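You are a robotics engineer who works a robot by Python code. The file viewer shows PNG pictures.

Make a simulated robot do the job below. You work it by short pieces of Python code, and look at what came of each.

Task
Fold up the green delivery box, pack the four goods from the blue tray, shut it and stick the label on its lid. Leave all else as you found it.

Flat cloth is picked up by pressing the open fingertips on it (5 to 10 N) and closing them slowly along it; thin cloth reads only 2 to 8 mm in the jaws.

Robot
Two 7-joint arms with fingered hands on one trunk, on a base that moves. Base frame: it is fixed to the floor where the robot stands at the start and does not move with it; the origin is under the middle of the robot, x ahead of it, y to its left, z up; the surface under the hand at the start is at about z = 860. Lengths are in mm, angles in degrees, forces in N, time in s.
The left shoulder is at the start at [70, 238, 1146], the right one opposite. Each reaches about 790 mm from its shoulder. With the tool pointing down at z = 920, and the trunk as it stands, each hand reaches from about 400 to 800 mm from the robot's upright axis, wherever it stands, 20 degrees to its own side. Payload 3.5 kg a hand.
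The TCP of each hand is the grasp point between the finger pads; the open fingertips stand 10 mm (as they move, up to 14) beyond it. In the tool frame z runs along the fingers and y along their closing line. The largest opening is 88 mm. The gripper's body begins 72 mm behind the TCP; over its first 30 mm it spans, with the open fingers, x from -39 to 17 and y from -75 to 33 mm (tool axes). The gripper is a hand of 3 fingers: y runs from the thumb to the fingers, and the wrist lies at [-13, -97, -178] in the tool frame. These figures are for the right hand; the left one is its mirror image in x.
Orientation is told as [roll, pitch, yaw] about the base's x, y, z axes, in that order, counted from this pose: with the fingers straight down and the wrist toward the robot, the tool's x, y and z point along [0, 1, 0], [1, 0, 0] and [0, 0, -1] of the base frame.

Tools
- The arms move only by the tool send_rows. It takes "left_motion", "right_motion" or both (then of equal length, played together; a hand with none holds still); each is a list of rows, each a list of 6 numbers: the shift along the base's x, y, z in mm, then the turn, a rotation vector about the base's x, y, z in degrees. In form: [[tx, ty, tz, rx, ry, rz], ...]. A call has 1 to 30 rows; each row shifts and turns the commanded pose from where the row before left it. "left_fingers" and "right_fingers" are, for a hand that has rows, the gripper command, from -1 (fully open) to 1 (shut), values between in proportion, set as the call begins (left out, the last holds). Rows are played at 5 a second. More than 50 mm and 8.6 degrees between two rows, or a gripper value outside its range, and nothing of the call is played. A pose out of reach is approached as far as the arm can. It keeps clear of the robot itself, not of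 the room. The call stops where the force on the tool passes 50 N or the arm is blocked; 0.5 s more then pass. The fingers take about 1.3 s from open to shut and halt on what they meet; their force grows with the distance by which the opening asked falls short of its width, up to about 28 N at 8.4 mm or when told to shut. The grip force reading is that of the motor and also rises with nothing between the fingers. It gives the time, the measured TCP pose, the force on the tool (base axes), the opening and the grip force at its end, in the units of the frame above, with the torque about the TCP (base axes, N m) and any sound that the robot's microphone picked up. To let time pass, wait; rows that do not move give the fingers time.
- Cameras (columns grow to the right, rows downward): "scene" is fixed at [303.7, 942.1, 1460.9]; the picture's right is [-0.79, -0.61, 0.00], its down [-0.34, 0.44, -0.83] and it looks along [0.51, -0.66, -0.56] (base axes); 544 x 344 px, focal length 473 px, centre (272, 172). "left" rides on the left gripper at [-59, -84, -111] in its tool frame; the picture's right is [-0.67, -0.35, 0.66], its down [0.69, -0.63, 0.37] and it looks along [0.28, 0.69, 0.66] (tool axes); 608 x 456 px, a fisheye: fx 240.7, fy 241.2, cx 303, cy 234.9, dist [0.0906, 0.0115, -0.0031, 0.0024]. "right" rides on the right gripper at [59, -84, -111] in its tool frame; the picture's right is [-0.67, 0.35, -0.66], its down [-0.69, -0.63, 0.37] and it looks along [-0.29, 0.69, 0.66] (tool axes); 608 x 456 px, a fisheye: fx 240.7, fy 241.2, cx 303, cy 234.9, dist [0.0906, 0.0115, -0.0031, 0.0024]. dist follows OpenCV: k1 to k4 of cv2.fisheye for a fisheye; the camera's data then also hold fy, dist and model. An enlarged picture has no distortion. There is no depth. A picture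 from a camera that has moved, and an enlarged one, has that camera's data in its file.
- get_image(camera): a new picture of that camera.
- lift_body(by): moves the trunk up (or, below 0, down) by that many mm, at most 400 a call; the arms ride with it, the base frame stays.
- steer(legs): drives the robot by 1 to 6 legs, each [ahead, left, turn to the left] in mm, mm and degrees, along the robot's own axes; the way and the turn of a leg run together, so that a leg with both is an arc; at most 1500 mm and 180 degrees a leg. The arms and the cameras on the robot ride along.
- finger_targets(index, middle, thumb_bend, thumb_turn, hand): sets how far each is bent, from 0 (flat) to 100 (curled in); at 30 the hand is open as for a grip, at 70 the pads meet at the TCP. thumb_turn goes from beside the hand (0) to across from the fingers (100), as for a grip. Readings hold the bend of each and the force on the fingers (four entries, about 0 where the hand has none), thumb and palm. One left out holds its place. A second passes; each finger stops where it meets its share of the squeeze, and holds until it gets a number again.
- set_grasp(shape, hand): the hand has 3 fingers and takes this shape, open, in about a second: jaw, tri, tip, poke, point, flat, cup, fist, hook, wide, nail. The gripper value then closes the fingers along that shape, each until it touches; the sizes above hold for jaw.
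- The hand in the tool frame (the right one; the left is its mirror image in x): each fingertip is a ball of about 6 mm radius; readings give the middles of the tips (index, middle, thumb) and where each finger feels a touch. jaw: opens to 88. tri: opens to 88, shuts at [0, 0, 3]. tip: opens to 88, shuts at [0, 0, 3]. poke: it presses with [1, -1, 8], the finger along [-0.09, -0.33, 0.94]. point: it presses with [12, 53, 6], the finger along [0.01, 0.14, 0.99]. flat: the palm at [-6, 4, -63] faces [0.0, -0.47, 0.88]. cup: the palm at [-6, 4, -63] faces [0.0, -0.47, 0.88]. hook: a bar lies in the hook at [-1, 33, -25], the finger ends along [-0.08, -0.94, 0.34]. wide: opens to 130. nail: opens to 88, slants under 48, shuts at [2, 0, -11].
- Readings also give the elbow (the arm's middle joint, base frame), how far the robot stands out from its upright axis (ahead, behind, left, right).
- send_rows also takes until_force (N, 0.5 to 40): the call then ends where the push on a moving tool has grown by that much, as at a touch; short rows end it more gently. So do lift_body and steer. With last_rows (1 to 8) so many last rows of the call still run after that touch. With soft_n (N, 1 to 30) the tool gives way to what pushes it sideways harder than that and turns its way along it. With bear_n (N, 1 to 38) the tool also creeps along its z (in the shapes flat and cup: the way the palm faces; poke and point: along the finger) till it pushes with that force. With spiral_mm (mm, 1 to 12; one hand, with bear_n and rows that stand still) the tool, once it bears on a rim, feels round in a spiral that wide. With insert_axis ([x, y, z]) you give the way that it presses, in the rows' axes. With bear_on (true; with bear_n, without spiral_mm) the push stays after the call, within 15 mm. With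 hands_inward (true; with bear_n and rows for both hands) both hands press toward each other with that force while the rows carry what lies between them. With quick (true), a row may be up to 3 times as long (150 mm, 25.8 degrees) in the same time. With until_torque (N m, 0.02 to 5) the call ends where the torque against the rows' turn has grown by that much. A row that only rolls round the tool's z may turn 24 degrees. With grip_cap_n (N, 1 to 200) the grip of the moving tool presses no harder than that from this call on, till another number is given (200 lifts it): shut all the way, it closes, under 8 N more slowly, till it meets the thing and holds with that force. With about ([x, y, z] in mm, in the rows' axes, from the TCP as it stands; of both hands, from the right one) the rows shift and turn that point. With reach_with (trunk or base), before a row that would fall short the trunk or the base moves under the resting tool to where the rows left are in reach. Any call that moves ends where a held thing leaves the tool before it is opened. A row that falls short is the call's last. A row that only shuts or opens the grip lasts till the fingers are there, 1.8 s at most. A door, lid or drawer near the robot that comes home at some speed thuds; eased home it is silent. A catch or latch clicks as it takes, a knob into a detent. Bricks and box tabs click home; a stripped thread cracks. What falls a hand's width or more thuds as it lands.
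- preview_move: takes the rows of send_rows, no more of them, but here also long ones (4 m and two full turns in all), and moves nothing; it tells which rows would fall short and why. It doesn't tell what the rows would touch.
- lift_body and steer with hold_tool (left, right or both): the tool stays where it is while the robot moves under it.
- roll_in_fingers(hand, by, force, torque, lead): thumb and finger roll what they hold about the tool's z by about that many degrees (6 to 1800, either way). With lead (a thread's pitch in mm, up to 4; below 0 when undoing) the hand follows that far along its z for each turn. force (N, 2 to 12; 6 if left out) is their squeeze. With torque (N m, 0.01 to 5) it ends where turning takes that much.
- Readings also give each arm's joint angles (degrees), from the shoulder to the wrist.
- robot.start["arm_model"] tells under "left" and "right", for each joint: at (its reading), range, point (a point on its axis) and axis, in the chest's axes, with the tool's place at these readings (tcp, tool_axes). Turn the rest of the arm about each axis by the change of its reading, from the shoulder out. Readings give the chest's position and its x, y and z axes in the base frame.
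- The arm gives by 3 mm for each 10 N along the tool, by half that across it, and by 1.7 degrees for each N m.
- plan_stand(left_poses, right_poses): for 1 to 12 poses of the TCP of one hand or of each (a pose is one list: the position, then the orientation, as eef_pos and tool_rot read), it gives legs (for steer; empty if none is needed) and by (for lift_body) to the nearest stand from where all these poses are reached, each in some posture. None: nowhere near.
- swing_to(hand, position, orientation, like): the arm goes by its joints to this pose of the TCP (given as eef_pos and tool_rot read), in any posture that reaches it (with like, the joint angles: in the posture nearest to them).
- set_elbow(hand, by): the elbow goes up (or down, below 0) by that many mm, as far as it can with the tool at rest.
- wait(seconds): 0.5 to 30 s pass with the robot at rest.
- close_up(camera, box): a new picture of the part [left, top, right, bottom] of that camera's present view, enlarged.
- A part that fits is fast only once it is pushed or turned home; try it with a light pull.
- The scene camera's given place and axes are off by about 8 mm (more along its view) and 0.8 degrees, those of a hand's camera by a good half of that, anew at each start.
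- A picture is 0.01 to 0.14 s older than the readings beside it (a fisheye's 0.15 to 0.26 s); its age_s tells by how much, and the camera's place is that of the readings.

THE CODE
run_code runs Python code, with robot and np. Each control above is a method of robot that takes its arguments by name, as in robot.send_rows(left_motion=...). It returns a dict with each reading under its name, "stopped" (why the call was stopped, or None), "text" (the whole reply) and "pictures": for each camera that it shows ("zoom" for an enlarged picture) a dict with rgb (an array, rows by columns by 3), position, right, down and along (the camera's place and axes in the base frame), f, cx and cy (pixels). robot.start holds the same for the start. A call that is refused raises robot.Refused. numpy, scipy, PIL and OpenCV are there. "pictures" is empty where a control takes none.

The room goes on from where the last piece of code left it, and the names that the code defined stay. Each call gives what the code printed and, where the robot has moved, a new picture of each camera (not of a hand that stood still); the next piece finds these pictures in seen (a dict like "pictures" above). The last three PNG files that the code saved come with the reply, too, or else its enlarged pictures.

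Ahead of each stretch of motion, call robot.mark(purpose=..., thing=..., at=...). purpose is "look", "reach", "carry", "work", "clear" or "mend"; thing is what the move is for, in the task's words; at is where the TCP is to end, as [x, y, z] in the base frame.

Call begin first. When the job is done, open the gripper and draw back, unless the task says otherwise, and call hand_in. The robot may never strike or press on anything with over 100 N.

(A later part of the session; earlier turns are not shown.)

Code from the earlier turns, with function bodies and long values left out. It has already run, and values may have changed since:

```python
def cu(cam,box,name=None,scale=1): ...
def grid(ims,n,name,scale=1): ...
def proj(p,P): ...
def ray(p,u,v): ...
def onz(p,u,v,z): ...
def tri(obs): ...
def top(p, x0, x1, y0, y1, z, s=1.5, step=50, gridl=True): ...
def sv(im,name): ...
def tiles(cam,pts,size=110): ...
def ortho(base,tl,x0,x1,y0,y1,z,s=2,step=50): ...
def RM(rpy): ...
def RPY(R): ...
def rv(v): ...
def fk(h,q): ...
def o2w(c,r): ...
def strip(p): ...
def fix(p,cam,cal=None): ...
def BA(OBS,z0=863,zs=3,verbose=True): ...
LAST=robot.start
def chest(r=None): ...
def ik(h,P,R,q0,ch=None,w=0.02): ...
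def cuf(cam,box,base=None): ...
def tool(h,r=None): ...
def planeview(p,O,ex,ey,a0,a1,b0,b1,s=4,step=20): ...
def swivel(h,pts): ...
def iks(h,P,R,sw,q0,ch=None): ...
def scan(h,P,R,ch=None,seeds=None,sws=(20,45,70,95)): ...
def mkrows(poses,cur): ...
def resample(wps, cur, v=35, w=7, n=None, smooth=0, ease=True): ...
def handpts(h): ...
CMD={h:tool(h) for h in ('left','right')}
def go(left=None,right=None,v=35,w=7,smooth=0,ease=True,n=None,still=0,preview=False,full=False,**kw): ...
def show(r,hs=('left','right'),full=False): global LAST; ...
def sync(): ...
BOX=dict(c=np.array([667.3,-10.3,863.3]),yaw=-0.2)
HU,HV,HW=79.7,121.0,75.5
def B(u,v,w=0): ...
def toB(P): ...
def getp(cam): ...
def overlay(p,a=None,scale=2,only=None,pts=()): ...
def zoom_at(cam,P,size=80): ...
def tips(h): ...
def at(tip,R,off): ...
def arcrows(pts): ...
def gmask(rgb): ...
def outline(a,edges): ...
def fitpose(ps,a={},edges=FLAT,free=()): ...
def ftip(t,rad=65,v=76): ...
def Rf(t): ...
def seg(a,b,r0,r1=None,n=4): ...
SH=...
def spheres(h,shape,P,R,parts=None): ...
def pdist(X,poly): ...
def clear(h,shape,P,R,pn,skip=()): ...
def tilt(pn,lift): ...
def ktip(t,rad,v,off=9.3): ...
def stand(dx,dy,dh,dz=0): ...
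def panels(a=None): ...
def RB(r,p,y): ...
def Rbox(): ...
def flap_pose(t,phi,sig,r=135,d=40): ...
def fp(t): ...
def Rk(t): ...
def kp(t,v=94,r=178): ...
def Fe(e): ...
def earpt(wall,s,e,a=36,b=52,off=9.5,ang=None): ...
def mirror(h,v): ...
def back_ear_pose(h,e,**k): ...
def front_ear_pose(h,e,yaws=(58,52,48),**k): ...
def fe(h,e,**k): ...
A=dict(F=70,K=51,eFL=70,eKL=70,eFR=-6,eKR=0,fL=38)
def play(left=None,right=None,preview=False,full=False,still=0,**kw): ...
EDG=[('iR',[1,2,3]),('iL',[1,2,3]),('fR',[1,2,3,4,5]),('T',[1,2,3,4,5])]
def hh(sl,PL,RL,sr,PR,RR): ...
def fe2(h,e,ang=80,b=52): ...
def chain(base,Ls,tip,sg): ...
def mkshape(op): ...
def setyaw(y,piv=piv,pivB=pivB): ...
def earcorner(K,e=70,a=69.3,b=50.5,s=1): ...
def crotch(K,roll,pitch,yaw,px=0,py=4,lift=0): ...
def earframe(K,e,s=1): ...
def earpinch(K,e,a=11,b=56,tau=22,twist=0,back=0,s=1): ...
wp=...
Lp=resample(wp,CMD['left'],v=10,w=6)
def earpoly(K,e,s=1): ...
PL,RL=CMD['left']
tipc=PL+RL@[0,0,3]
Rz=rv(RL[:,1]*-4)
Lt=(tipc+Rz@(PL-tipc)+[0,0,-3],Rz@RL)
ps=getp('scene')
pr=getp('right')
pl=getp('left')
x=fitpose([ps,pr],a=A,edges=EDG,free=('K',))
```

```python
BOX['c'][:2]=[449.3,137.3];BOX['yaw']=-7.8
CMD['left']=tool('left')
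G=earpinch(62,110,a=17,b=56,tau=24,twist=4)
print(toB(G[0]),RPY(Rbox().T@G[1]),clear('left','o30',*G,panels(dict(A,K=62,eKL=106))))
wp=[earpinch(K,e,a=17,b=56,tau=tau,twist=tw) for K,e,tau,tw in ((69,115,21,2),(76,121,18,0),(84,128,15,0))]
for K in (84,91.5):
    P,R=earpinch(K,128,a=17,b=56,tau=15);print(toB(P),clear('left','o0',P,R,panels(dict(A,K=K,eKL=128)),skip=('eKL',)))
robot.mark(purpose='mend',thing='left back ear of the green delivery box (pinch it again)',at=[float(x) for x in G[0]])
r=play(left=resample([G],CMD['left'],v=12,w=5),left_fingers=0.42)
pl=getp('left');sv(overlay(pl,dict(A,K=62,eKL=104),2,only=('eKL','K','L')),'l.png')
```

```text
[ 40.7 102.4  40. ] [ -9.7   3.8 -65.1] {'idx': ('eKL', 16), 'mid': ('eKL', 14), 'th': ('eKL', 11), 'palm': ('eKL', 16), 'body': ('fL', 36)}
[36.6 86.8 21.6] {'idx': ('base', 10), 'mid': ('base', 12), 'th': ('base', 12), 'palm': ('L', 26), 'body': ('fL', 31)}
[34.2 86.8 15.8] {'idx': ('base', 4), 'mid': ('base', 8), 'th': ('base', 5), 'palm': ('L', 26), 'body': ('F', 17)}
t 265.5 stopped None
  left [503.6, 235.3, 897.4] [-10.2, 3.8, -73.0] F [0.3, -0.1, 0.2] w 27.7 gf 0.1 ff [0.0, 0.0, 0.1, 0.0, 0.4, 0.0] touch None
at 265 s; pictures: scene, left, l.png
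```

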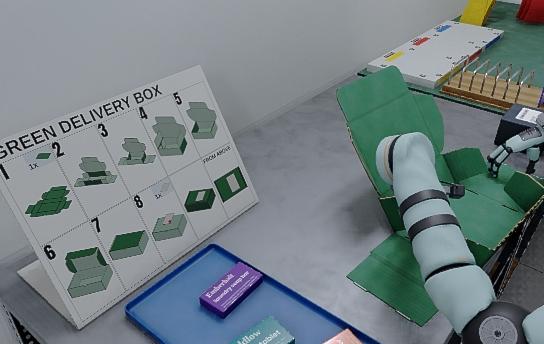

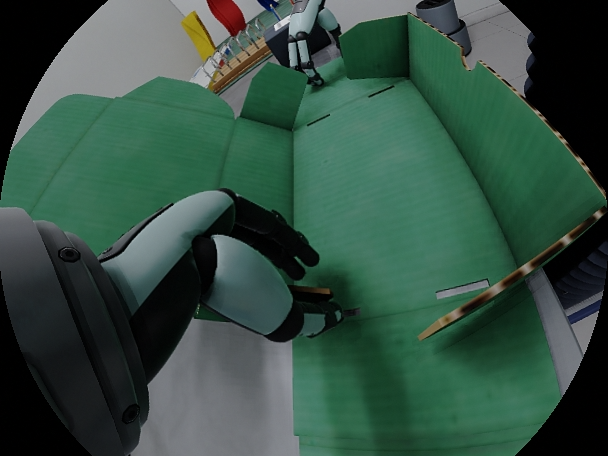

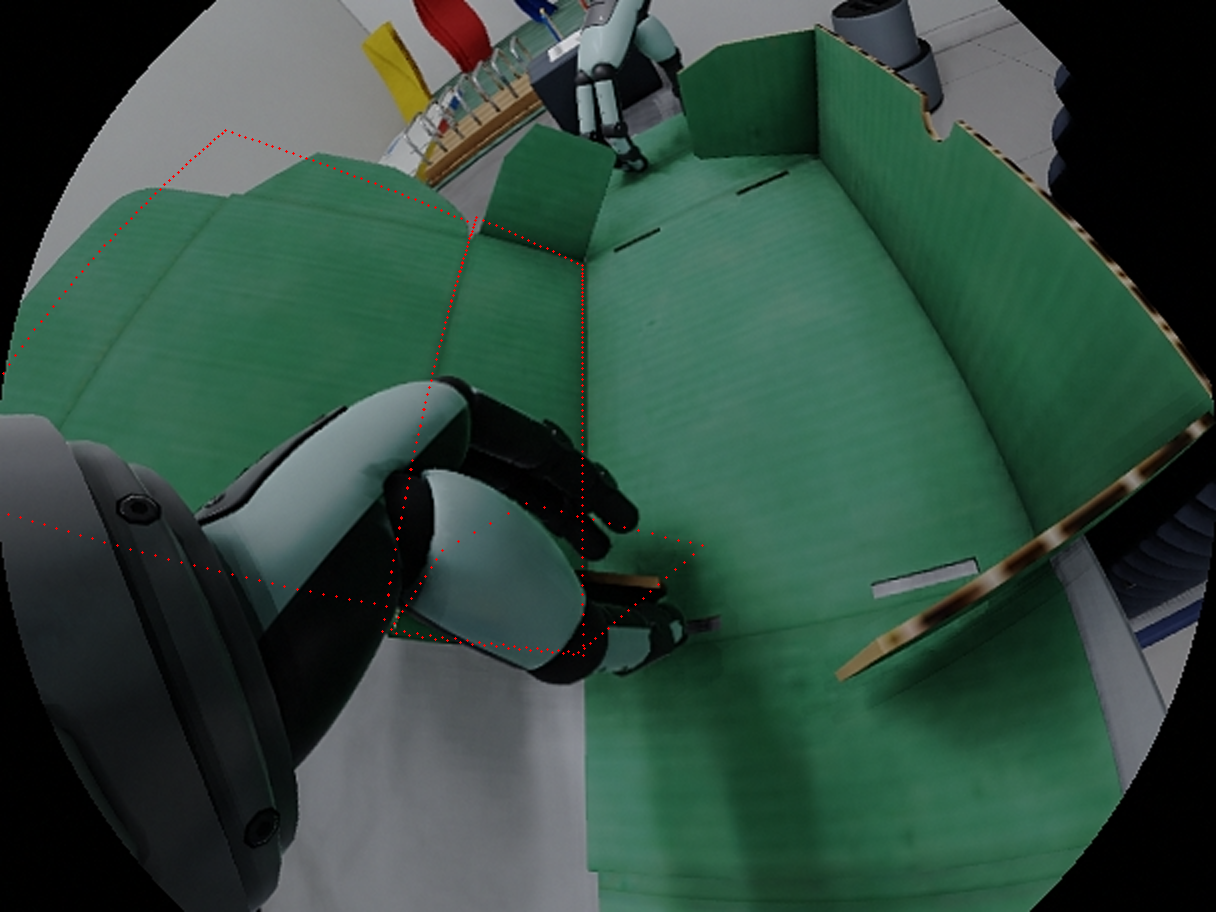

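```python
ps=getp('scene');pr=getp('right')
x=fitpose([ps,pr,pl],a=dict(A,K=55),edges=EDG,free=('K',));K_=x[3]
for e in (92,96,100,104):
    print(e,((proj(pl,earpoly(K_,e)[1])+.5)*2).round())
PL,RL=tool('left');al,d,n=earframe(K_,100);rel=toB(PL)-[HU,120,0];print('a,b,n',rel@al,rel@d,rel@n)
```

```text
pose [448.36, 137.6, -7.66, 51.24] inliers 192 of 309
92 [676. 598.]
96 [674. 578.]
100 [671. 560.]
104 [667. 544.]
a,b,n 2.817122824154846 52.9319127195939 6.722417855246352
at 265 s; pictures: none, as the robot has not moved
```

```python
G=earpinch(51.2,103,a=17,b=56,tau=28,twist=4);print(toB(G[0]),RPY(Rbox().T@G[1]),clear('left','o30',*G,panels(dict(A,K=51.2,eKL=96))))
r=play(left=resample([G],CMD['left'],n=2))
r=show(robot.send_rows(left_motion=[[0.]*6],left_fingers=1),('left',))
wp=[earpinch(K,e,a=17,b=56,tau=tau,twist=tw) for K,e,tau,tw in ((57,107,26,3),(63,111,23,2),(69,116,21,2),(76,121,18,0),(84,128,15,0))]
robot.mark(purpose='work',thing='back wall of the green delivery box (hold upright by its ear)',at=[float(x) for x in wp[-1][0]])
r=play(left=resample(wp,CMD['left'],v=10,w=6),full=True)
ps=getp('scene');pr=getp('right');pl=getp('left')
A.update(K=83,eKL=128)
x=fitpose([ps,pr],a=A,edges=EDG,free=('K',));A['K']=x[3]
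sv(overlay(pl,A,2),'l.png');sv(overlay(pr,A,2),'r.png')
```

```text
[ 47.5 109.   47.7] [-17.2   3.7 -72.1] {'idx': ('eKL', 19), 'mid': ('eKL', 17), 'th': ('eKL', 8), 'palm': ('eKL', 17), 'body': ('fL', 37)}
t 266.3 stopped None
  left [510.9, 241.8, 906.6] [-17.3, 3.5, -79.8] F [0.3, -0.7, -1.4] w 27.3 gf 0.0 ff [0.1, 0.1, 0.1, 0.0, 0.1, 0.1] touch None
t 268.0 stopped None
  left [510.8, 242.0, 906.2] [-17.2, 3.6, -79.7] F [-0.8, -0.8, 0.3] w 0.0 gf 27.9 ff [10.9, 7.5, 0.1, 0.0, 18.2, 0.0] touch [[-3.8, 0.8, 2.4], [9.7, 3.0, 1.7], [-0.1, -1.8, 2.1]]
t 270.0 stopped None
  left [496.6, 219.1, 880.7] [2.3, -2.6, -58.0] F [2.1, 2.1, 3.6] w 0.0 gf 27.5 ff [15.7, 11.4, 0.0, 0.0, 27.6, 0.0] touch [[-5.8, 0.8, 1.9], [10.8, 1.1, 3.6], [0.0, -2.7, 3.1]]
     q [43.8, 35.1, -30.0, 108.1, 80.5, -88.9, 19.9] elbow [266.8, 509.1, 955.6] jaw bend [71.0, 71.0, 71.0, 100.0] tips [[-5.5, 2.8, 2.2], [10.0, 4.4, 3.1], [1.1, -4.2, 2.1]]
   base [0.9, 138.5, -0.0] chest [17.5, 138.3, 1146.1] [-223.0, 231.0]
pose [447.27, 137.58, -7.36, 82.55] inliers 153 of 189
at 270 s; pictures: scene, left, l.png, r.png
```

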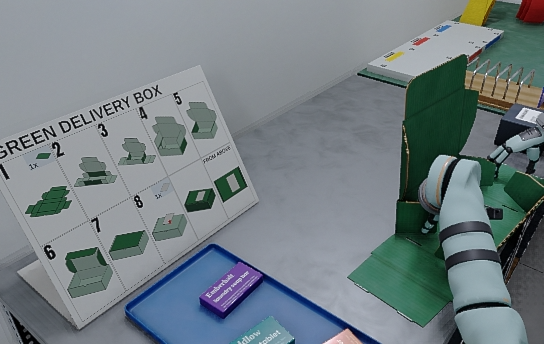

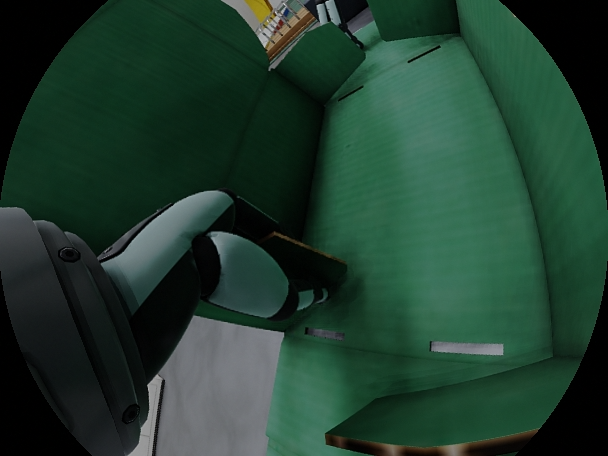

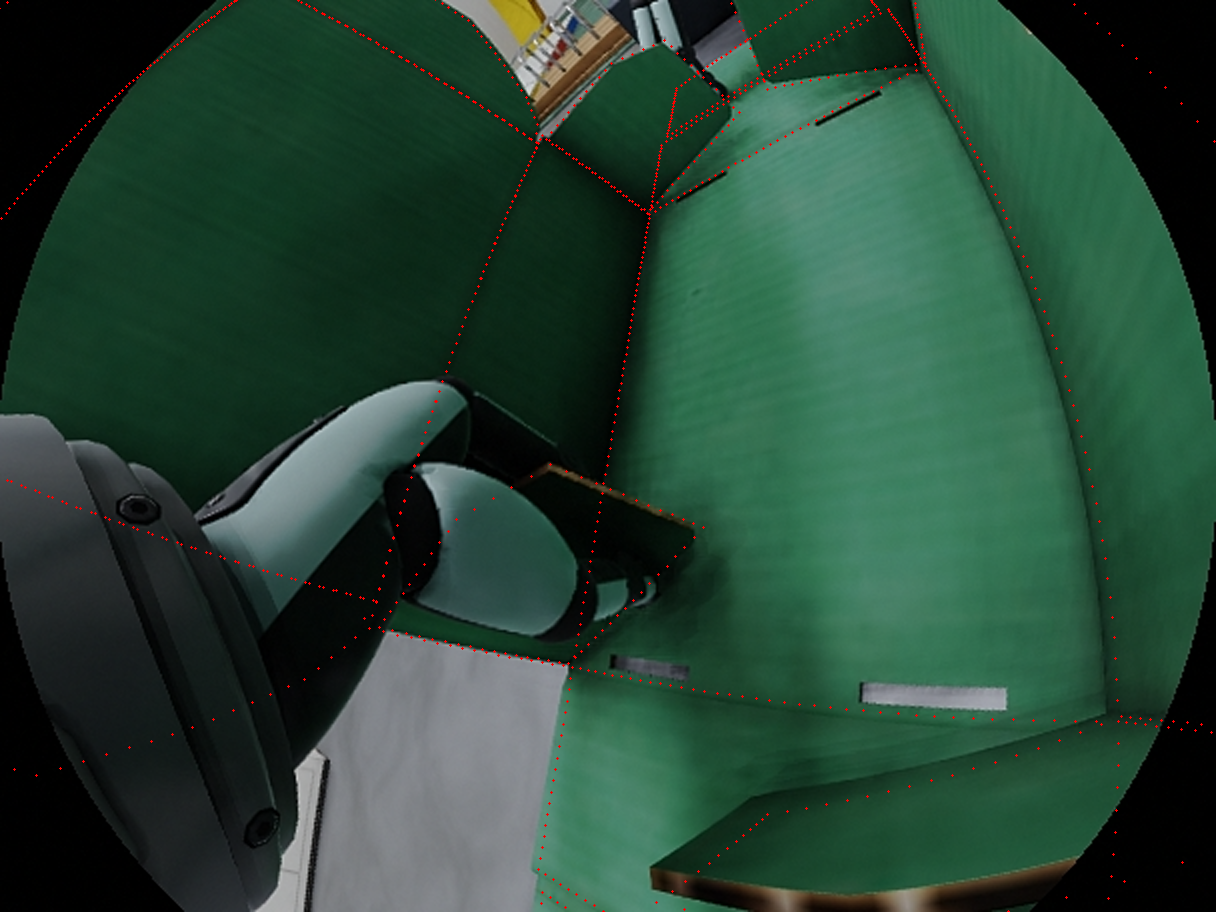

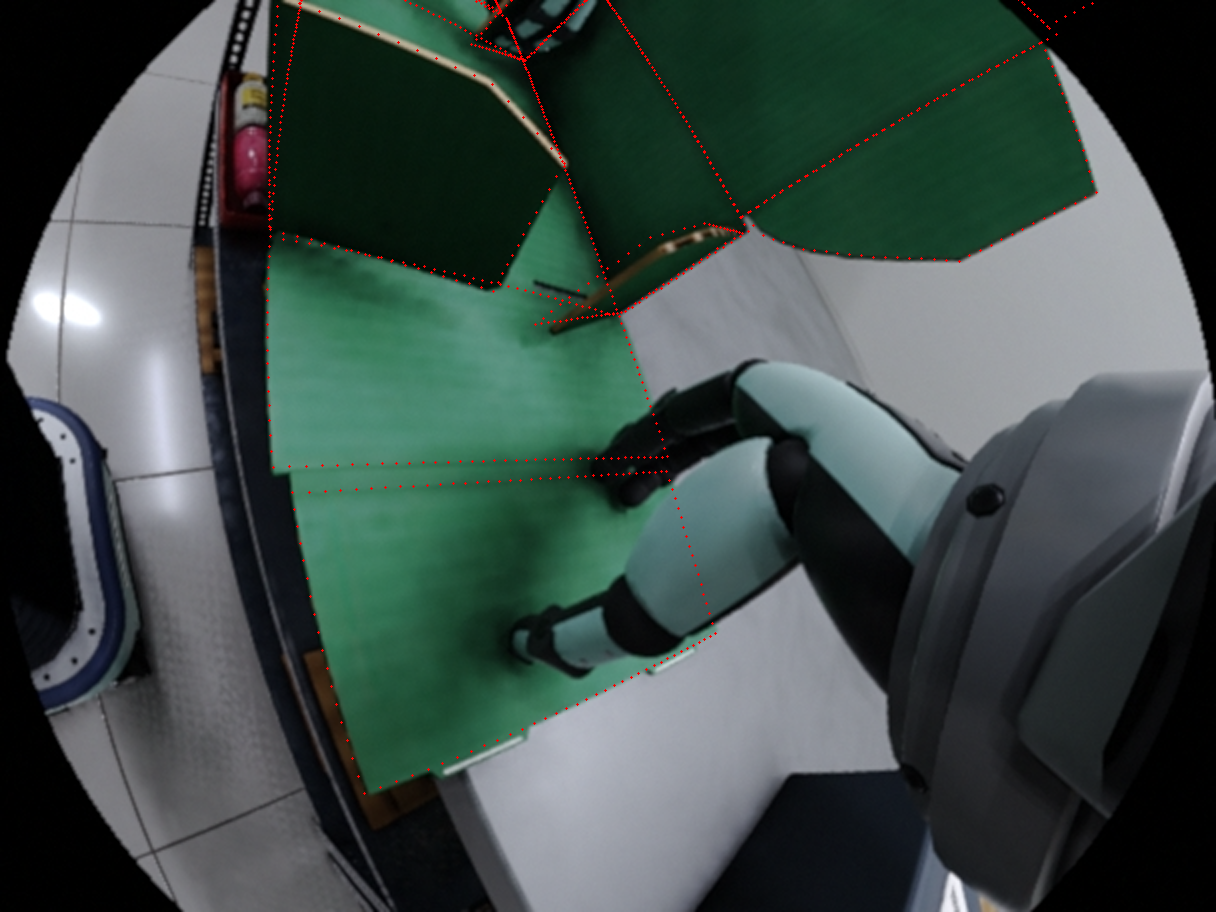

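```python
BOX['c'][:2]=[447.8,137.5];BOX['yaw']=-7.45
PR,RR=tool('right');CMD['right']=(PR+[0,0,-10.],RR);print(toB(PR),RPY(Rbox().T@RR))
T=(B(-1,-154,30),RB(0,0,40))
print(clear('right','o60',*T,panels(dict(A,eKR=98,K=83))))
Rp=resample([(PR+[0,0,14],RR),(B(3,-200,30),RB(0,0,40)),T],CMD['right'],v=20,w=6,smooth=1)
robot.mark(purpose='work',thing='right back ear of the green delivery box (hold it in)',at=[float(x) for x in T[0]])
r=play(right=Rp,full=True);print(toB(tool('right')[0]))
pl=getp('left');pr=getp('right')
sv(overlay(pl,dict(A,eKR=98),2,only=('eKR','base','eFR')),'l.png');sv(overlay(pr,dict(A,eKR=98),2,only=('eKR','base','eFR')),'r.png')
```

```text
[   6.  -230.5    8.9] [-0.3 -0.4 39.9]
{'idx': ('eKR', 3), 'mid': ('eKR', 14), 'th': ('eFR', 22), 'palm': ('eKR', 28), 'body': ('eFR', 53)}
t 271.8 stopped None
  right [425.5, -16.6, 897.0] [-0.2, 0.6, 32.6] F [-0.3, 0.1, 0.7] w 58.0 gf 0.0 ff [0.4, 0.1, 0.0, 0.0, 0.0, 0.0] touch None
     q [52.7, 68.5, -53.0, 133.4, 70.0, -75.3, 67.5] elbow [238.4, -341.7, 1085.5] jaw bend [43.0, 43.0, 44.0, 99.0] tips [[4.6, 35.0, 3.0], [-8.8, 36.1, 3.2], [0.0, -37.0, 1.7]]
   base [0.9, 138.5, -0.0] chest [18.7, 138.0, 1145.4] [-223.0, 231.0]
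[  -2.1 -155.7   33.7]
at 272 s; pictures: scene, right, l.png, r.png
```

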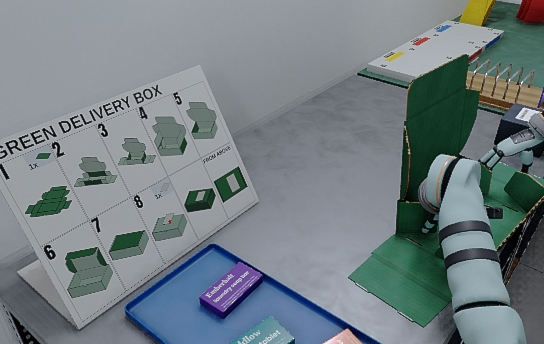

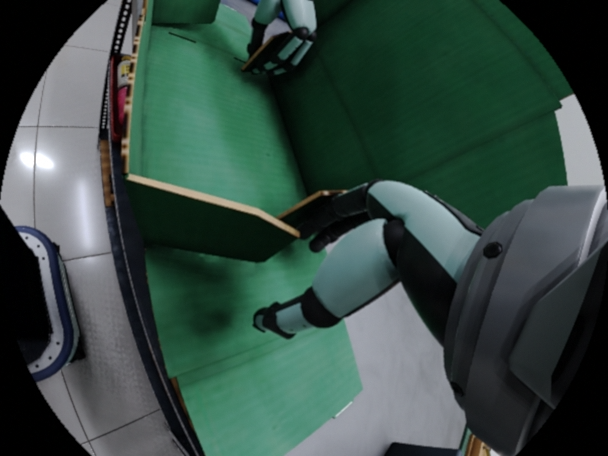

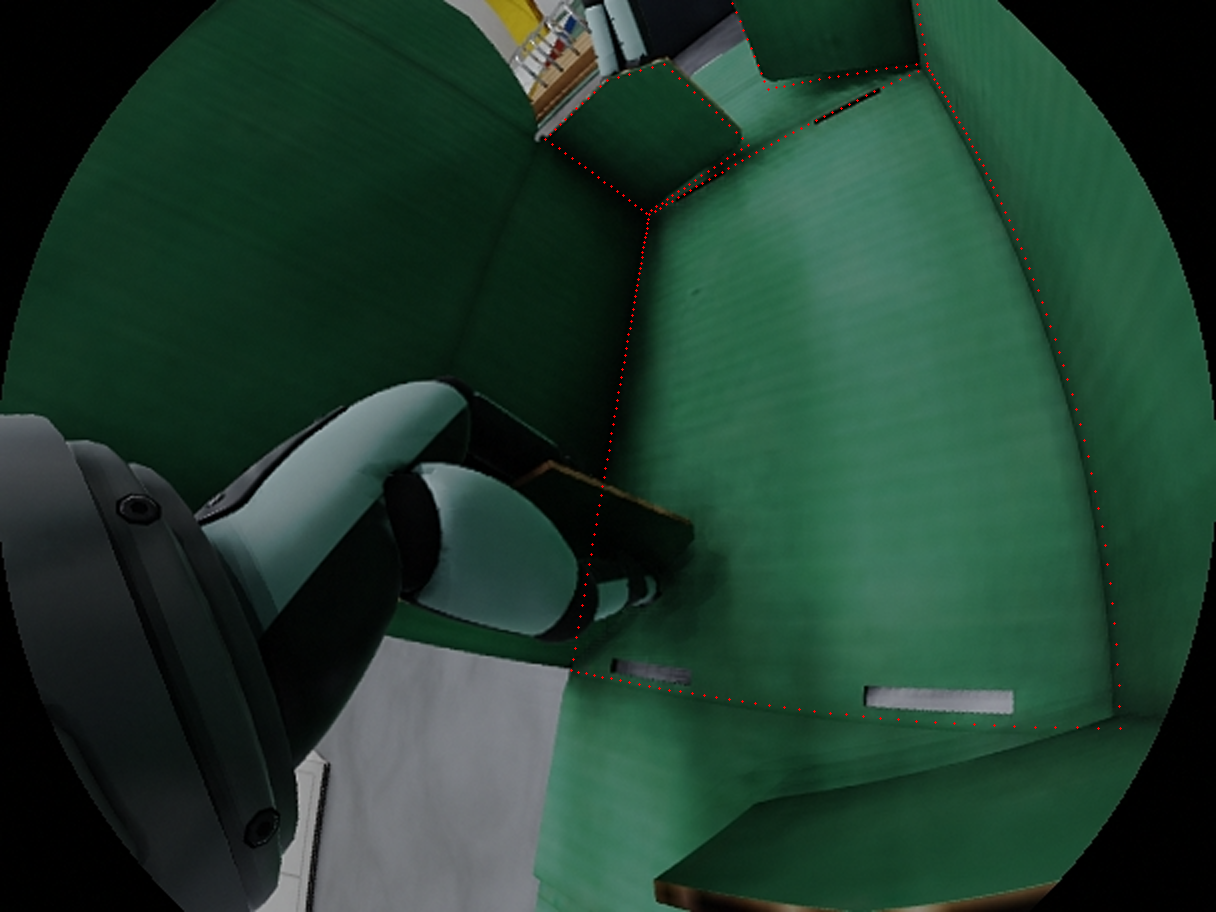

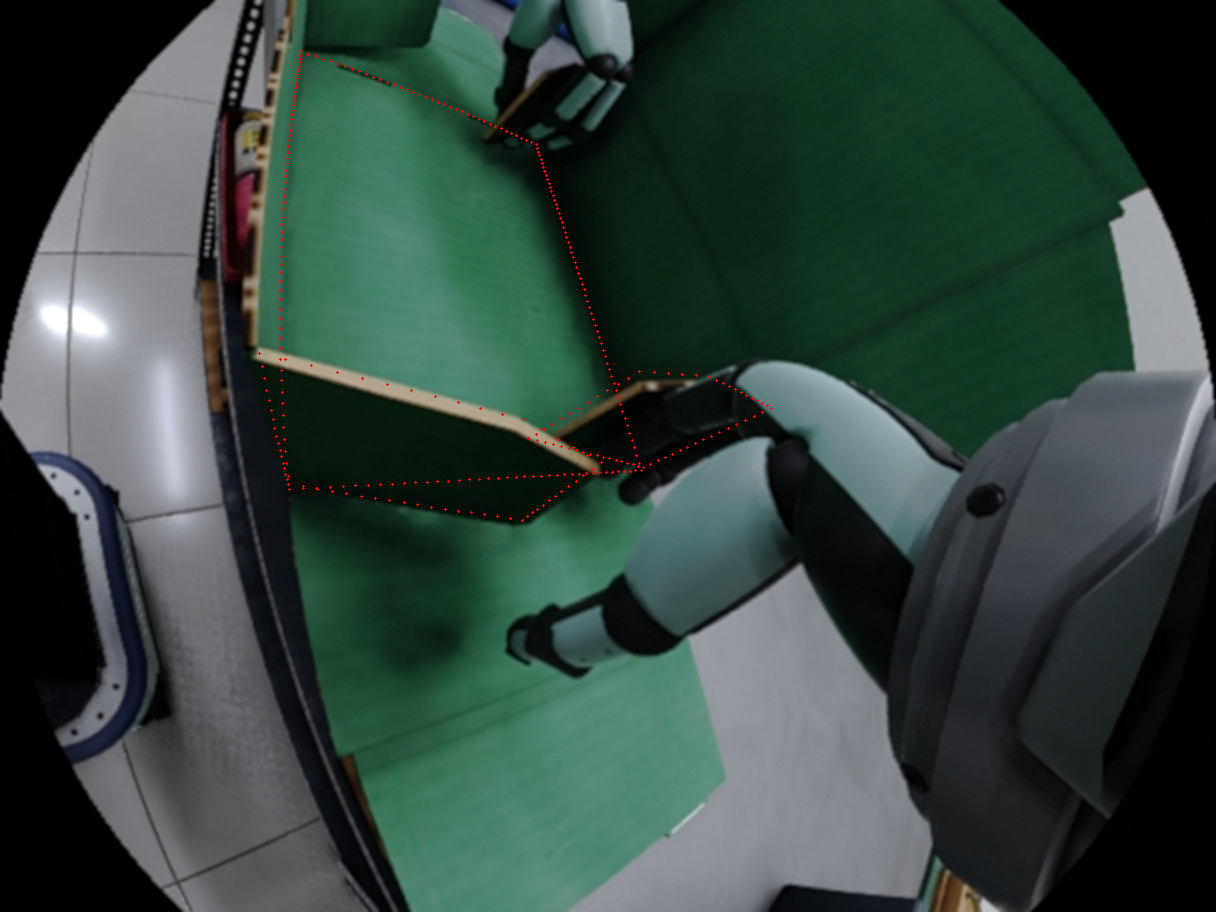

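```python
dv=Rbox()@np.array([-1.0,0,-2.8])
robot.mark(purpose='work',thing='back wall of the green delivery box (press upright)',at=[float(x) for x in tool('left')[0]+2*dv])
try:
    r=show(robot.send_rows(left_motion=[[*map(float,dv),0,0,0]]*2+[[0.]*6]*2,bear_n=16,bear_on=True,insert_axis=[0,0,-1]),full=True)
except robot.Refused as e:
    print('refused',e)
    r=show(robot.send_rows(left_motion=[[*map(float,dv),0,0,0]]*2+[[0.]*6]*2,bear_n=16,bear_on=True),full=True)
print([toB(t) for t in tips('left')])
ps=getp('scene');pr=getp('right');pl=getp('left')
A.update(K=90,eKR=95)
x=fitpose([ps,pr],a=A,edges=EDG,free=('K',));A['K']=x[3]
sv(overlay(pl,A,2,only=('eKR','base','eFR','K','L')),'l.png');sv(overlay(pr,A,2),'r.png')
```

```text
t 273.0 stopped None
  left [495.7, 218.4, 873.7] [2.5, -2.6, -58.2] F [0.9, 0.2, 14.2] w 0.0 gf 28.0 ff [17.1, 13.0, 0.0, 0.0, 30.0, 0.1] touch [[-5.3, 1.2, 1.4], [10.0, 0.9, 2.1], [0.2, -2.3, 2.4]]
     q [42.7, 34.8, -30.2, 108.2, 79.3, -87.8, 19.0] elbow [260.2, 507.3, 951.9] jaw bend [71.0, 71.0, 71.0, 100.0] tips [[-4.6, 3.1, 2.2], [10.7, 4.0, 1.9], [-0.1, -5.0, 1.9]]
  right [424.6, -17.8, 897.0] [-0.1, 0.5, 32.6] F [1.3, -0.6, 0.1] w 60.7 gf 0.0 ff [0.0, 0.0, 0.1, 0.0, 0.1, 0.1] touch None
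     q [52.6, 68.4, -53.0, 133.2, 69.9, -75.1, 67.4] elbow [238.1, -344.0, 1078.7] jaw bend [42.0, 43.0, 44.0, 99.0] tips [[4.7, 35.6, 4.0], [-8.8, 36.1, 3.2], [0.0, -37.0, 1.7]]
   base [0.9, 138.5, -0.0] chest [17.8, 137.6, 1146.5] [-223.0, 231.0]
[array([35.5, 81.6,  7.2]), array([48.1, 89.9, 10.3]), array([34.1, 90.6,  8.8])]
pose [446.81, 138.32, -7.24, 91.8] inliers 146 of 195
at 273 s; pictures: scene, left, l.png, r.png
```

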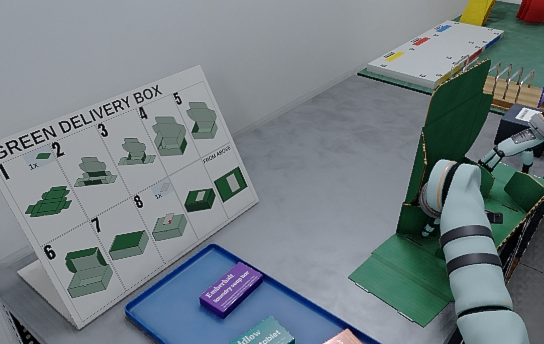

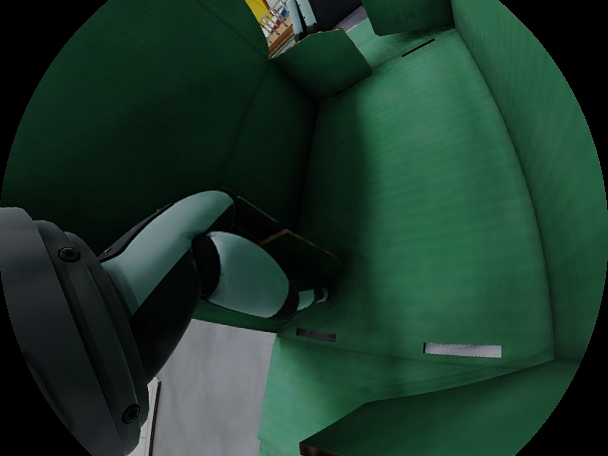

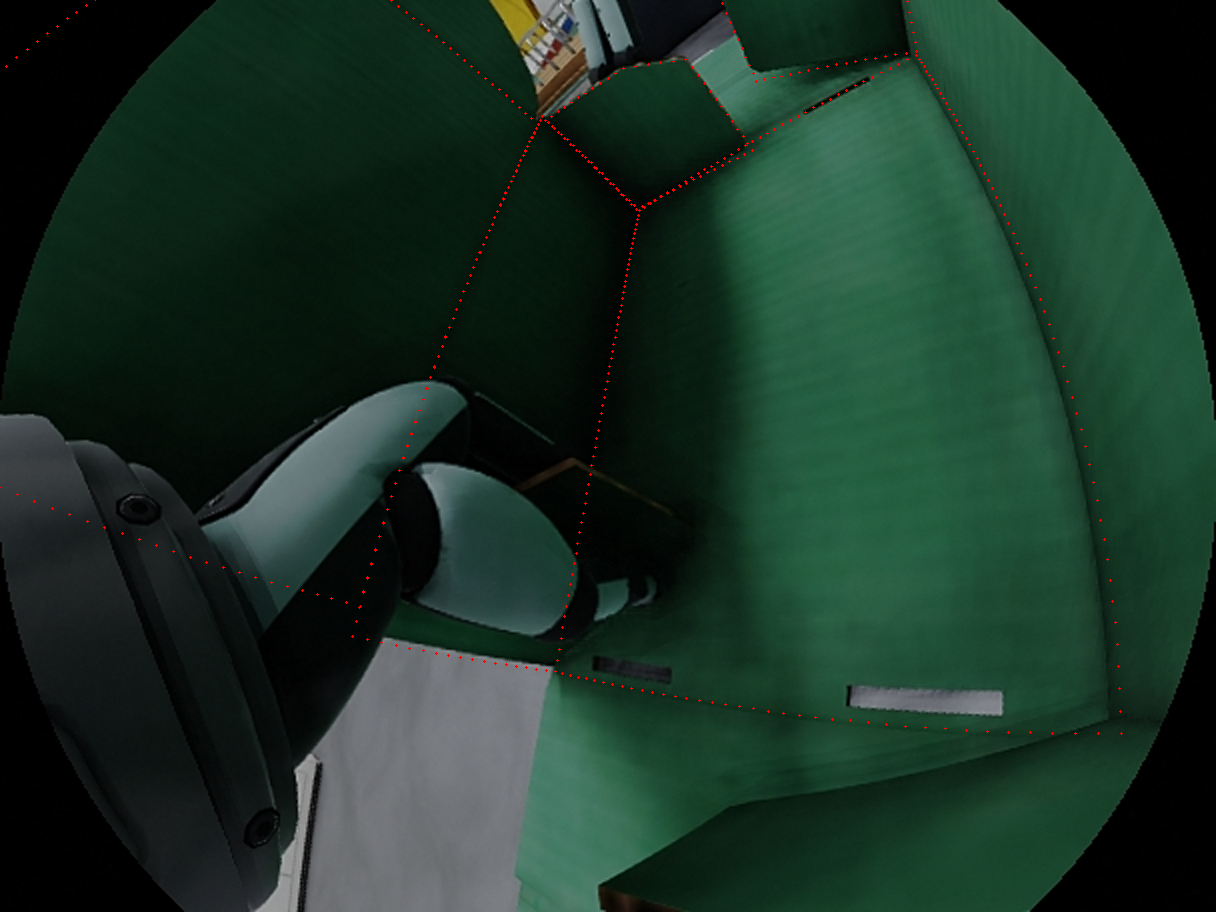

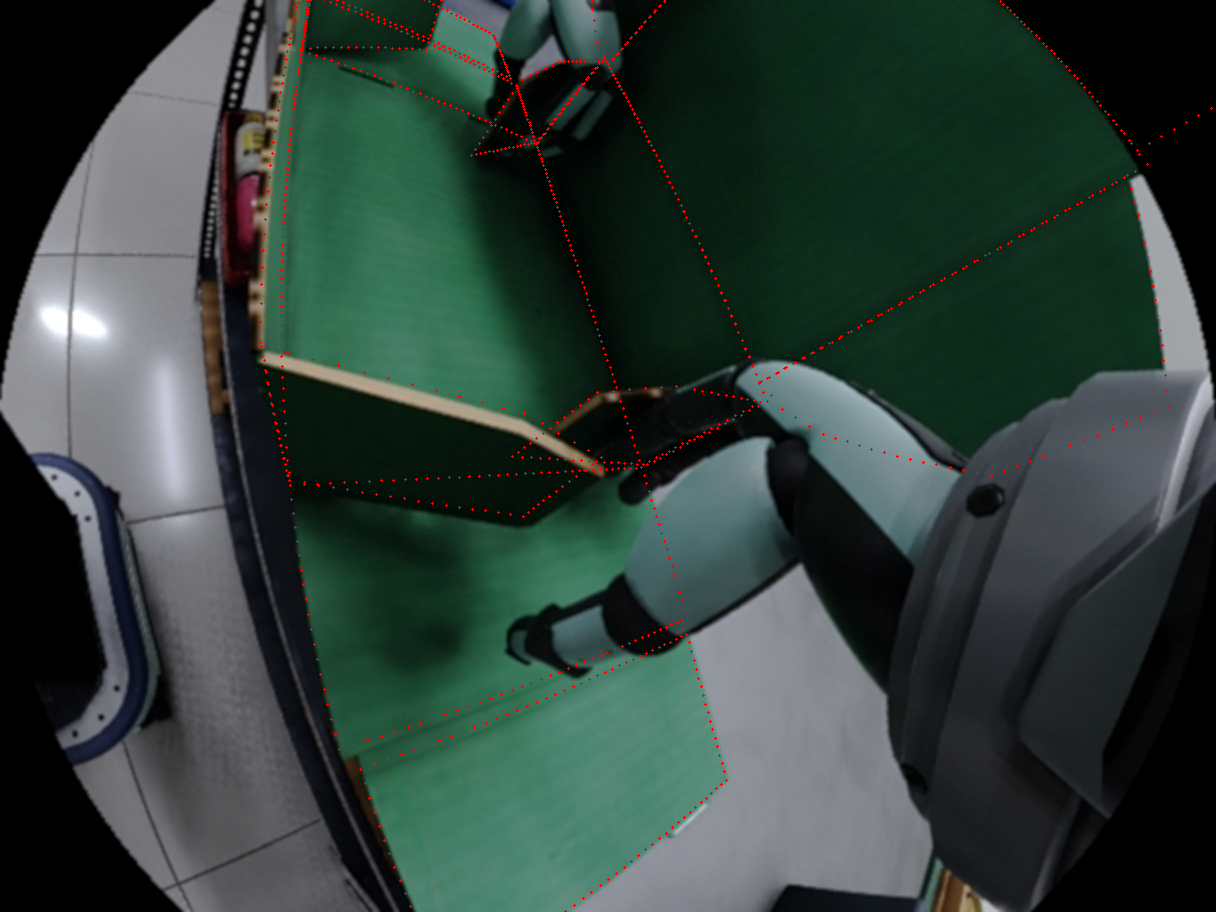

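```python
ex=Rbox()@[1,0,0];ey=Rbox()@[0,1,0]
def enh(im,lo=1,hi=99.5):
    g=im.astype(float);a,b=np.percentile(g[g.sum(2)>0],[lo,hi]);return np.clip((g-a)/(b-a),0,1).__pow__(.7).__mul__(255).astype(np.uint8)
z1=zoom_at('left',B(-20,-115,10),200)
sv(enh(z1['rgb']),'a.png')
z2=zoom_at('left',B(-20,115,0),330)
sv(enh(planeview(z2,B(0,0,0),ex,ey,-90,90,85,145,s=6,step=10)),'b.png')
z3=zoom_at('right',B(-20,-190,0),300)
sv(enh(planeview(z3,B(0,0,0),ex,-ey,-90,90,110,240,s=6,step=10)),'c.png')
```

```text
at 273 s; pictures: a.png, b.png, c.png
```

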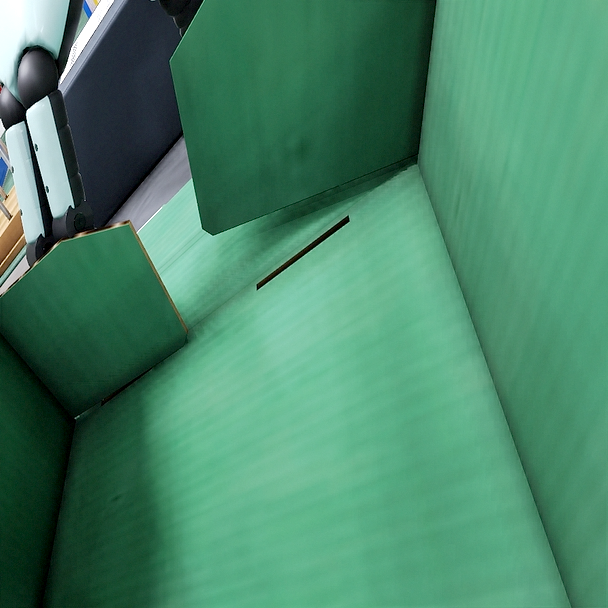

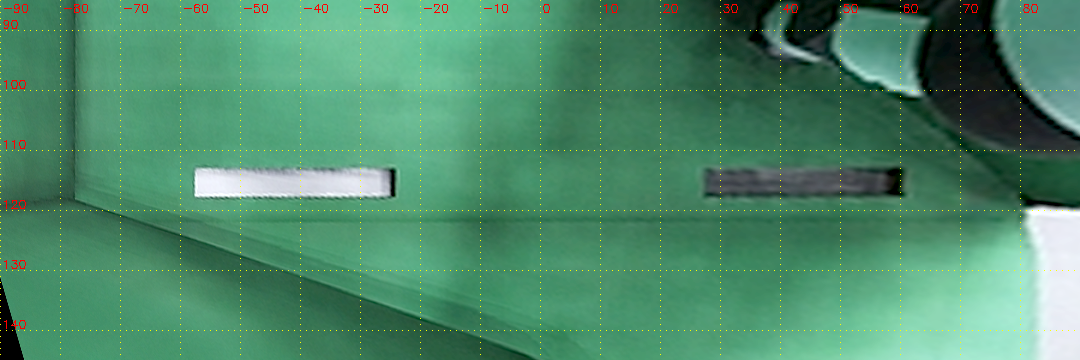

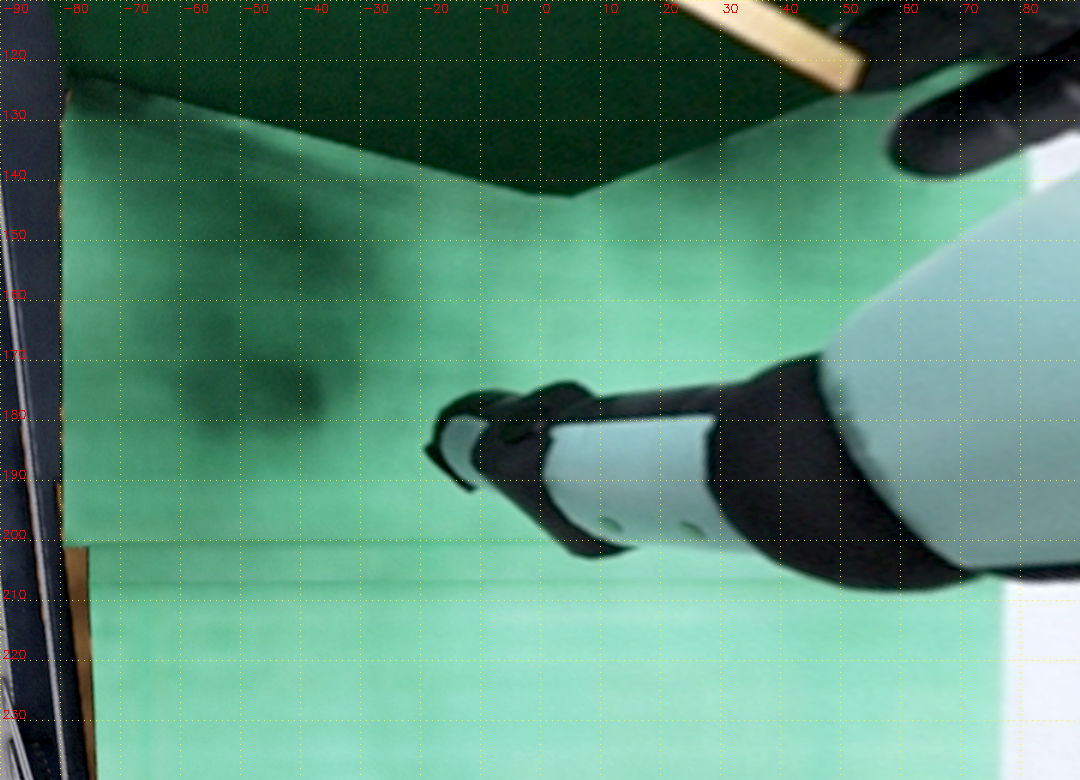

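```python
BOX['c']=B(1.3,-1,0)
def dirv(a): a=np.radians(a);return np.array([np.cos(a),np.sin(a)])
def fing(s,b,r):
    H1=np.array([122.7,-1.6])+76.8*dirv(s);H2=H1+6.5*dirv(s+b/2);return H2+r*dirv(s+b)+7.6*dirv(s+b-90)
def sidepose(h,u,yh,pitch,yaw):
    sg=1 if h=='left' else -1
    return at(B(u,sg*yh[0],yh[1]),RB(0,pitch,-sg*yaw),mirror(h,[-2,49.5,3]))
def asym(opf,opt): 
    a=mkshape(opf);b=mkshape(opt);a['th']=b['th'];return a
SH['asym']=asym(87,28)
def foldpose(h,b,r,gap=2,u=0):
    f=fing(90,b,r);d=130.3+gap-f[0];p=-np.degrees(np.arccos(min(d/70.,.985)));return sidepose(h,u,f,max(p,-48),90)
ST=[]
ST.append(('under',sidepose('right',-64,(258,-15),-64,55),0,0))
for s,b,r,u,p,y in ((5,12,52,-63,-64,55),(18,14,52,-57,-62,58),(32,12,54,-44,-59,65),(46,10,55,-28,-55,74),(60,10,55,-14,-51,82),(75,10,55,-4,-48,88),(90,14,55,0,-48,90),(90,30,54,0,-48,90)):
    ST.append((f's{s} b{b}',sidepose('right',u,fing(s,b,r),p,y),s,b))
for b,r in ((45,52),(60,52),(75,51),(90,50),(105,53),(114,56),(122,58)):
    ST.append((f'b{b}',foldpose('right',b,r),90,b))
qR=np.array(LAST['right_joint angles']);print(swivel('right',fk('right',qR)[2]@chest()[1].T+chest()[0]))
def tableclear(h,shp,P,R):
    S=np.vstack(list(spheres(h,shp,P,R).values()));xe=np.interp(S[:,1],[-240,-130,70,280,500],[364.5,365.7,370,373,376])
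    dx=np.maximum(xe-S[:,0],0);dz=np.maximum(S[:,2]-860,0);return round(float((np.hypot(dx,dz)-S[:,3]).min()))
for sw in (60,85):
  q=qR
  for n,(P,R),s,b in ST:
    q,err,pts=iks('right',P,R,sw,q)
    c=clear('right','asym',P,R,panels(dict(A,sR=s,iR=b,eFR=max(73,s))))
    print(n,P,RPY(R),'q',q,round(err,1),'elb',pts[3],'tab',tableclear('right','asym',P,R),{k:v for k,v in c.items() if v[0]!='table' and v[1]<12} if sw==60 else '')
```

```text
83.82610747024918
under [ 330.1 -129.9  808.1] [  0.  -64.   47.8] q [-18.2  43.4  -4.2 100.3 -43.1  62.9  48.6] 0.6 elb [ -39.2 -305.5  938.4] tab 3 {}
s5 b12 [ 331.1 -129.6  837.4] [  0.  -64.   47.8] q [-19.5  33.8   7.6 106.2 -60.5  67.7  63.1] 0.0 elb [ -54.8 -269.9  914.8] tab 13 {'idx': ('iR', -4), 'mid': ('iR', -3)}
s18 b14 [ 338.2 -124.8  870.1] [  0.  -62.   50.8] q [-18.4  37.6   9.1 111.5 -62.   65.1  72.3] 0.0 elb [ -45.4 -287.3  924.4] tab 28 {'idx': ('iR', -2), 'mid': ('iR', 1)}
s32 b12 [ 354.4 -118.1  900.9] [  0.  -59.   57.8] q [-12.3  43.8   8.9 112.6 -64.4  67.1  80.8] 0.0 elb [  -9.  -313.4  935.4] tab 23 {'idx': ('iR', 0), 'mid': ('iR', 3)}
s46 b10 [ 376.1 -105.5  928.2] [  0.  -55.   66.8] q [ -2.   50.2   5.5 110.4 -67.1  72.   87.2] 0.0 elb [  46.1 -335.2  950.1] tab 45 {'idx': ('iR', 1), 'mid': ('iR', 4)}
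s60 b10 [397.2 -84.4 950.5] [  0.  -51.   74.8] q [  9.9  54.4  -0.8 107.6 -69.5  76.3  91.7] 0.0 elb [ 102.6 -343.7  966.4] tab 68 {'idx': ('iR', 2), 'mid': ('iR', 3)}
s75 b10 [414.9 -55.  965.8] [  0.  -48.   80.8] q [ 21.   55.6  -8.6 105.2 -71.4  78.   95. ] 0.0 elb [ 151.1 -339.7  979.5] tab 84 {'idx': ('iR', 3), 'mid': ('iR', 2)}
s90 b14 [425.2 -16.1 969.5] [  0.  -48.   82.8] q [ 27.6  54.2 -15.7 105.1 -71.2  73.4  98.4] 0.0 elb [ 179.9 -328.6  981.6] tab 88 {'idx': ('iR', 3), 'mid': ('iR', 1)}
s90 b30 [427.1  -0.8 964.7] [  0.  -48.   82.8] q [ 29.   53.2 -18.2 105.4 -71.5  70.7  99.7] 0.0 elb [ 186.4 -323.6  979.3] tab 83 {'idx': ('iR', 2), 'mid': ('iR', 1)}
b45 [428.6  10.9 956. ] [  0.  -48.   82.8] q [ 29.7  52.1 -20.5 105.  -71.8  68.7  99.8] 0.0 elb [ 190.5 -318.6  975.8] tab 74 {'idx': ('iR', 2), 'mid': ('iR', 0)}
b60 [429.4  17.3 952.2] [ -0.  -39.4  82.8] q [ 33.4  52.5 -22.  107.3 -82.3  70.5 109.6] 0.0 elb [ 205.4 -316.5  984.9] tab 73 {'idx': ('iR', 1), 'mid': ('iR', -1), 'th': ('sR', 8)}
b75 [429.9  20.5 947.4] [  0.  -29.6  82.8] q [ 38.   52.4 -24.  109.1 -93.9  75.6 118.4] 0.0 elb [ 223.4 -311.4  994.9] tab 71 {'idx': ('iR', 0), 'mid': ('iR', -2), 'th': ('sR', 7)}
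b90 [430.1  22.3 938.9] [  0.  -23.5  82.8] q [  40.7   51.7  -25.9  109.5 -101.    79.6  122.3] 0.0 elb [ 234.5 -305.4  998.6] tab 64 {'idx': ('iR', 0), 'mid': ('iR', -2), 'th': ('sR', 6)}
b105 [430.4  24.7 932.4] [  0.  -14.   82.8] q [  45.6   50.1  -29.1  109.8 -111.4   87.6  127.1] 0.0 elb [ 254.6 -293.5 1006.4] tab 61 {'idx': ('iR', -1), 'mid': ('iR', -3), 'th': ('sR', 5)}
b114 [430.5  25.9 926.1] [ 0.  -9.9 82.8] q [  47.3   48.9  -30.8  109.6 -116.    91.1  128.3] 0.0 elb [ 262.5 -286.6 1007.7] tab 56 {'idx': ('iR', -1), 'mid': ('iR', -3), 'th': ('sR', 4), 'body': ('fR', 11)}
b122 [430.5  25.2 915.5] [  0.  -11.9  82.8] q [  45.2   49.   -30.6  109.1 -114.4   88.3  126.8] 0.0 elb [ 254.7 -289.3 1000.9] tab 45 {'idx': ('iR', -1), 'mid': ('iR', -3), 'th': ('sR', 4)}
under [ 330.1 -129.9  808.1] [  0.  -64.   47.8] q [-17.   50.9 -11.5 100.4 -30.   59.8  40.1] 0.0 elb [ -25.5 -330.8  960.9] tab 3 
s5 b12 [ 331.1 -129.6  837.4] [  0.  -64.   47.8] q [-19.4  53.2  -8.3 106.2 -28.4  56.1  44.1] 0.0 elb [ -31.9 -338.8  974.3] tab 13 
s18 b14 [ 338.2 -124.8  870.1] [  0.  -62.   50.8] q [-19.1  57.7  -5.5 111.5 -29.1  52.3  52.3] 0.0 elb [ -22.6 -353.7  992.7] tab 28 
s32 b12 [ 354.4 -118.1  900.9] [  0.  -59.   57.8] q [-13.   64.1  -5.4 112.5 -32.3  53.3  62.1] 0.0 elb [  11.9 -371.6 1012.2] tab 23 
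s46 b10 [ 376.1 -105.5  928.2] [  0.  -55.   66.8] q [ -0.9  70.2 -10.3 110.5 -36.6  57.6  70.7] 0.0 elb [  63.6 -383.4 1032.6] tab 45 
s60 b10 [397.2 -84.4 950.5] [  0.  -51.   74.8] q [ 14.6  73.7 -19.8 107.9 -40.1  61.4  77. ] 0.0 elb [ 116.7 -384.2 1051.2] tab 68 
s75 b10 [414.9 -55.  965.8] [  0.  -48.   80.8] q [ 29.9  73.9 -31.2 105.8 -42.3  62.7  81.4] 0.0 elb [ 163.8 -375.5 1065.2] tab 84 
s90 b14 [425.2 -16.1 969.5] [  0.  -48.   82.8] q [ 39.5  71.5 -40.4 105.8 -40.8  57.9  84. ] 0.0 elb [ 195.9 -362.9 1067.8] tab 88 
s90 b30 [427.1  -0.8 964.7] [  0.  -48.   82.8] q [ 41.8  70.1 -43.4 106.1 -40.3  54.9  84.9] 0.0 elb [ 205.  -357.6 1065.4] tab 83 
b45 [428.6  10.9 956. ] [  0.  -48.   82.8] q [ 43.2  68.6 -45.9 105.8 -40.1  52.8  84.8] 0.0 elb [ 212.  -352.4 1061.2] tab 74 
b60 [429.4  17.3 952.2] [ -0.  -39.4  82.8] q [ 47.8  68.9 -47.8 108.2 -51.9  51.   99. ] 0.0 elb [ 224.2 -349.1 1073.4] tab 73 
b75 [429.9  20.5 947.4] [  0.  -29.6  82.8] q [ 53.3  68.6 -50.2 110.  -66.2  52.9 113.9] 0.0 elb [ 239.2 -342.9 1086.1] tab 71 
b90 [430.1  22.3 938.9] [  0.  -23.5  82.8] q [ 56.5  67.5 -52.3 110.4 -74.9  55.5 121.4] 0.0 elb [ 249.9 -336.3 1090.5] tab 64 
b105 [430.4  24.7 932.4] [  0.  -14.   82.8] q [ 62.1  65.2 -55.5 110.7 -87.   61.8 131.2] 0.0 elb [ 268.7 -323.3 1099.3] tab 61 
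b114 [430.5  25.9 926.1] [ 0.  -9.9 82.8] q [ 64.1  63.7 -57.1 110.4 -91.9  64.9 134.3] 0.0 elb [ 277.2 -316.  1100.6] tab 56 
b122 [430.5  25.2 915.5] [  0.  -11.9  82.8] q [ 61.8  63.7 -56.9 110.  -90.3  62.4 132.2] 0.0 elb [ 272.1 -318.7 1092.9] tab 45
at 273 s; pictures: none, as the robot has not moved
```

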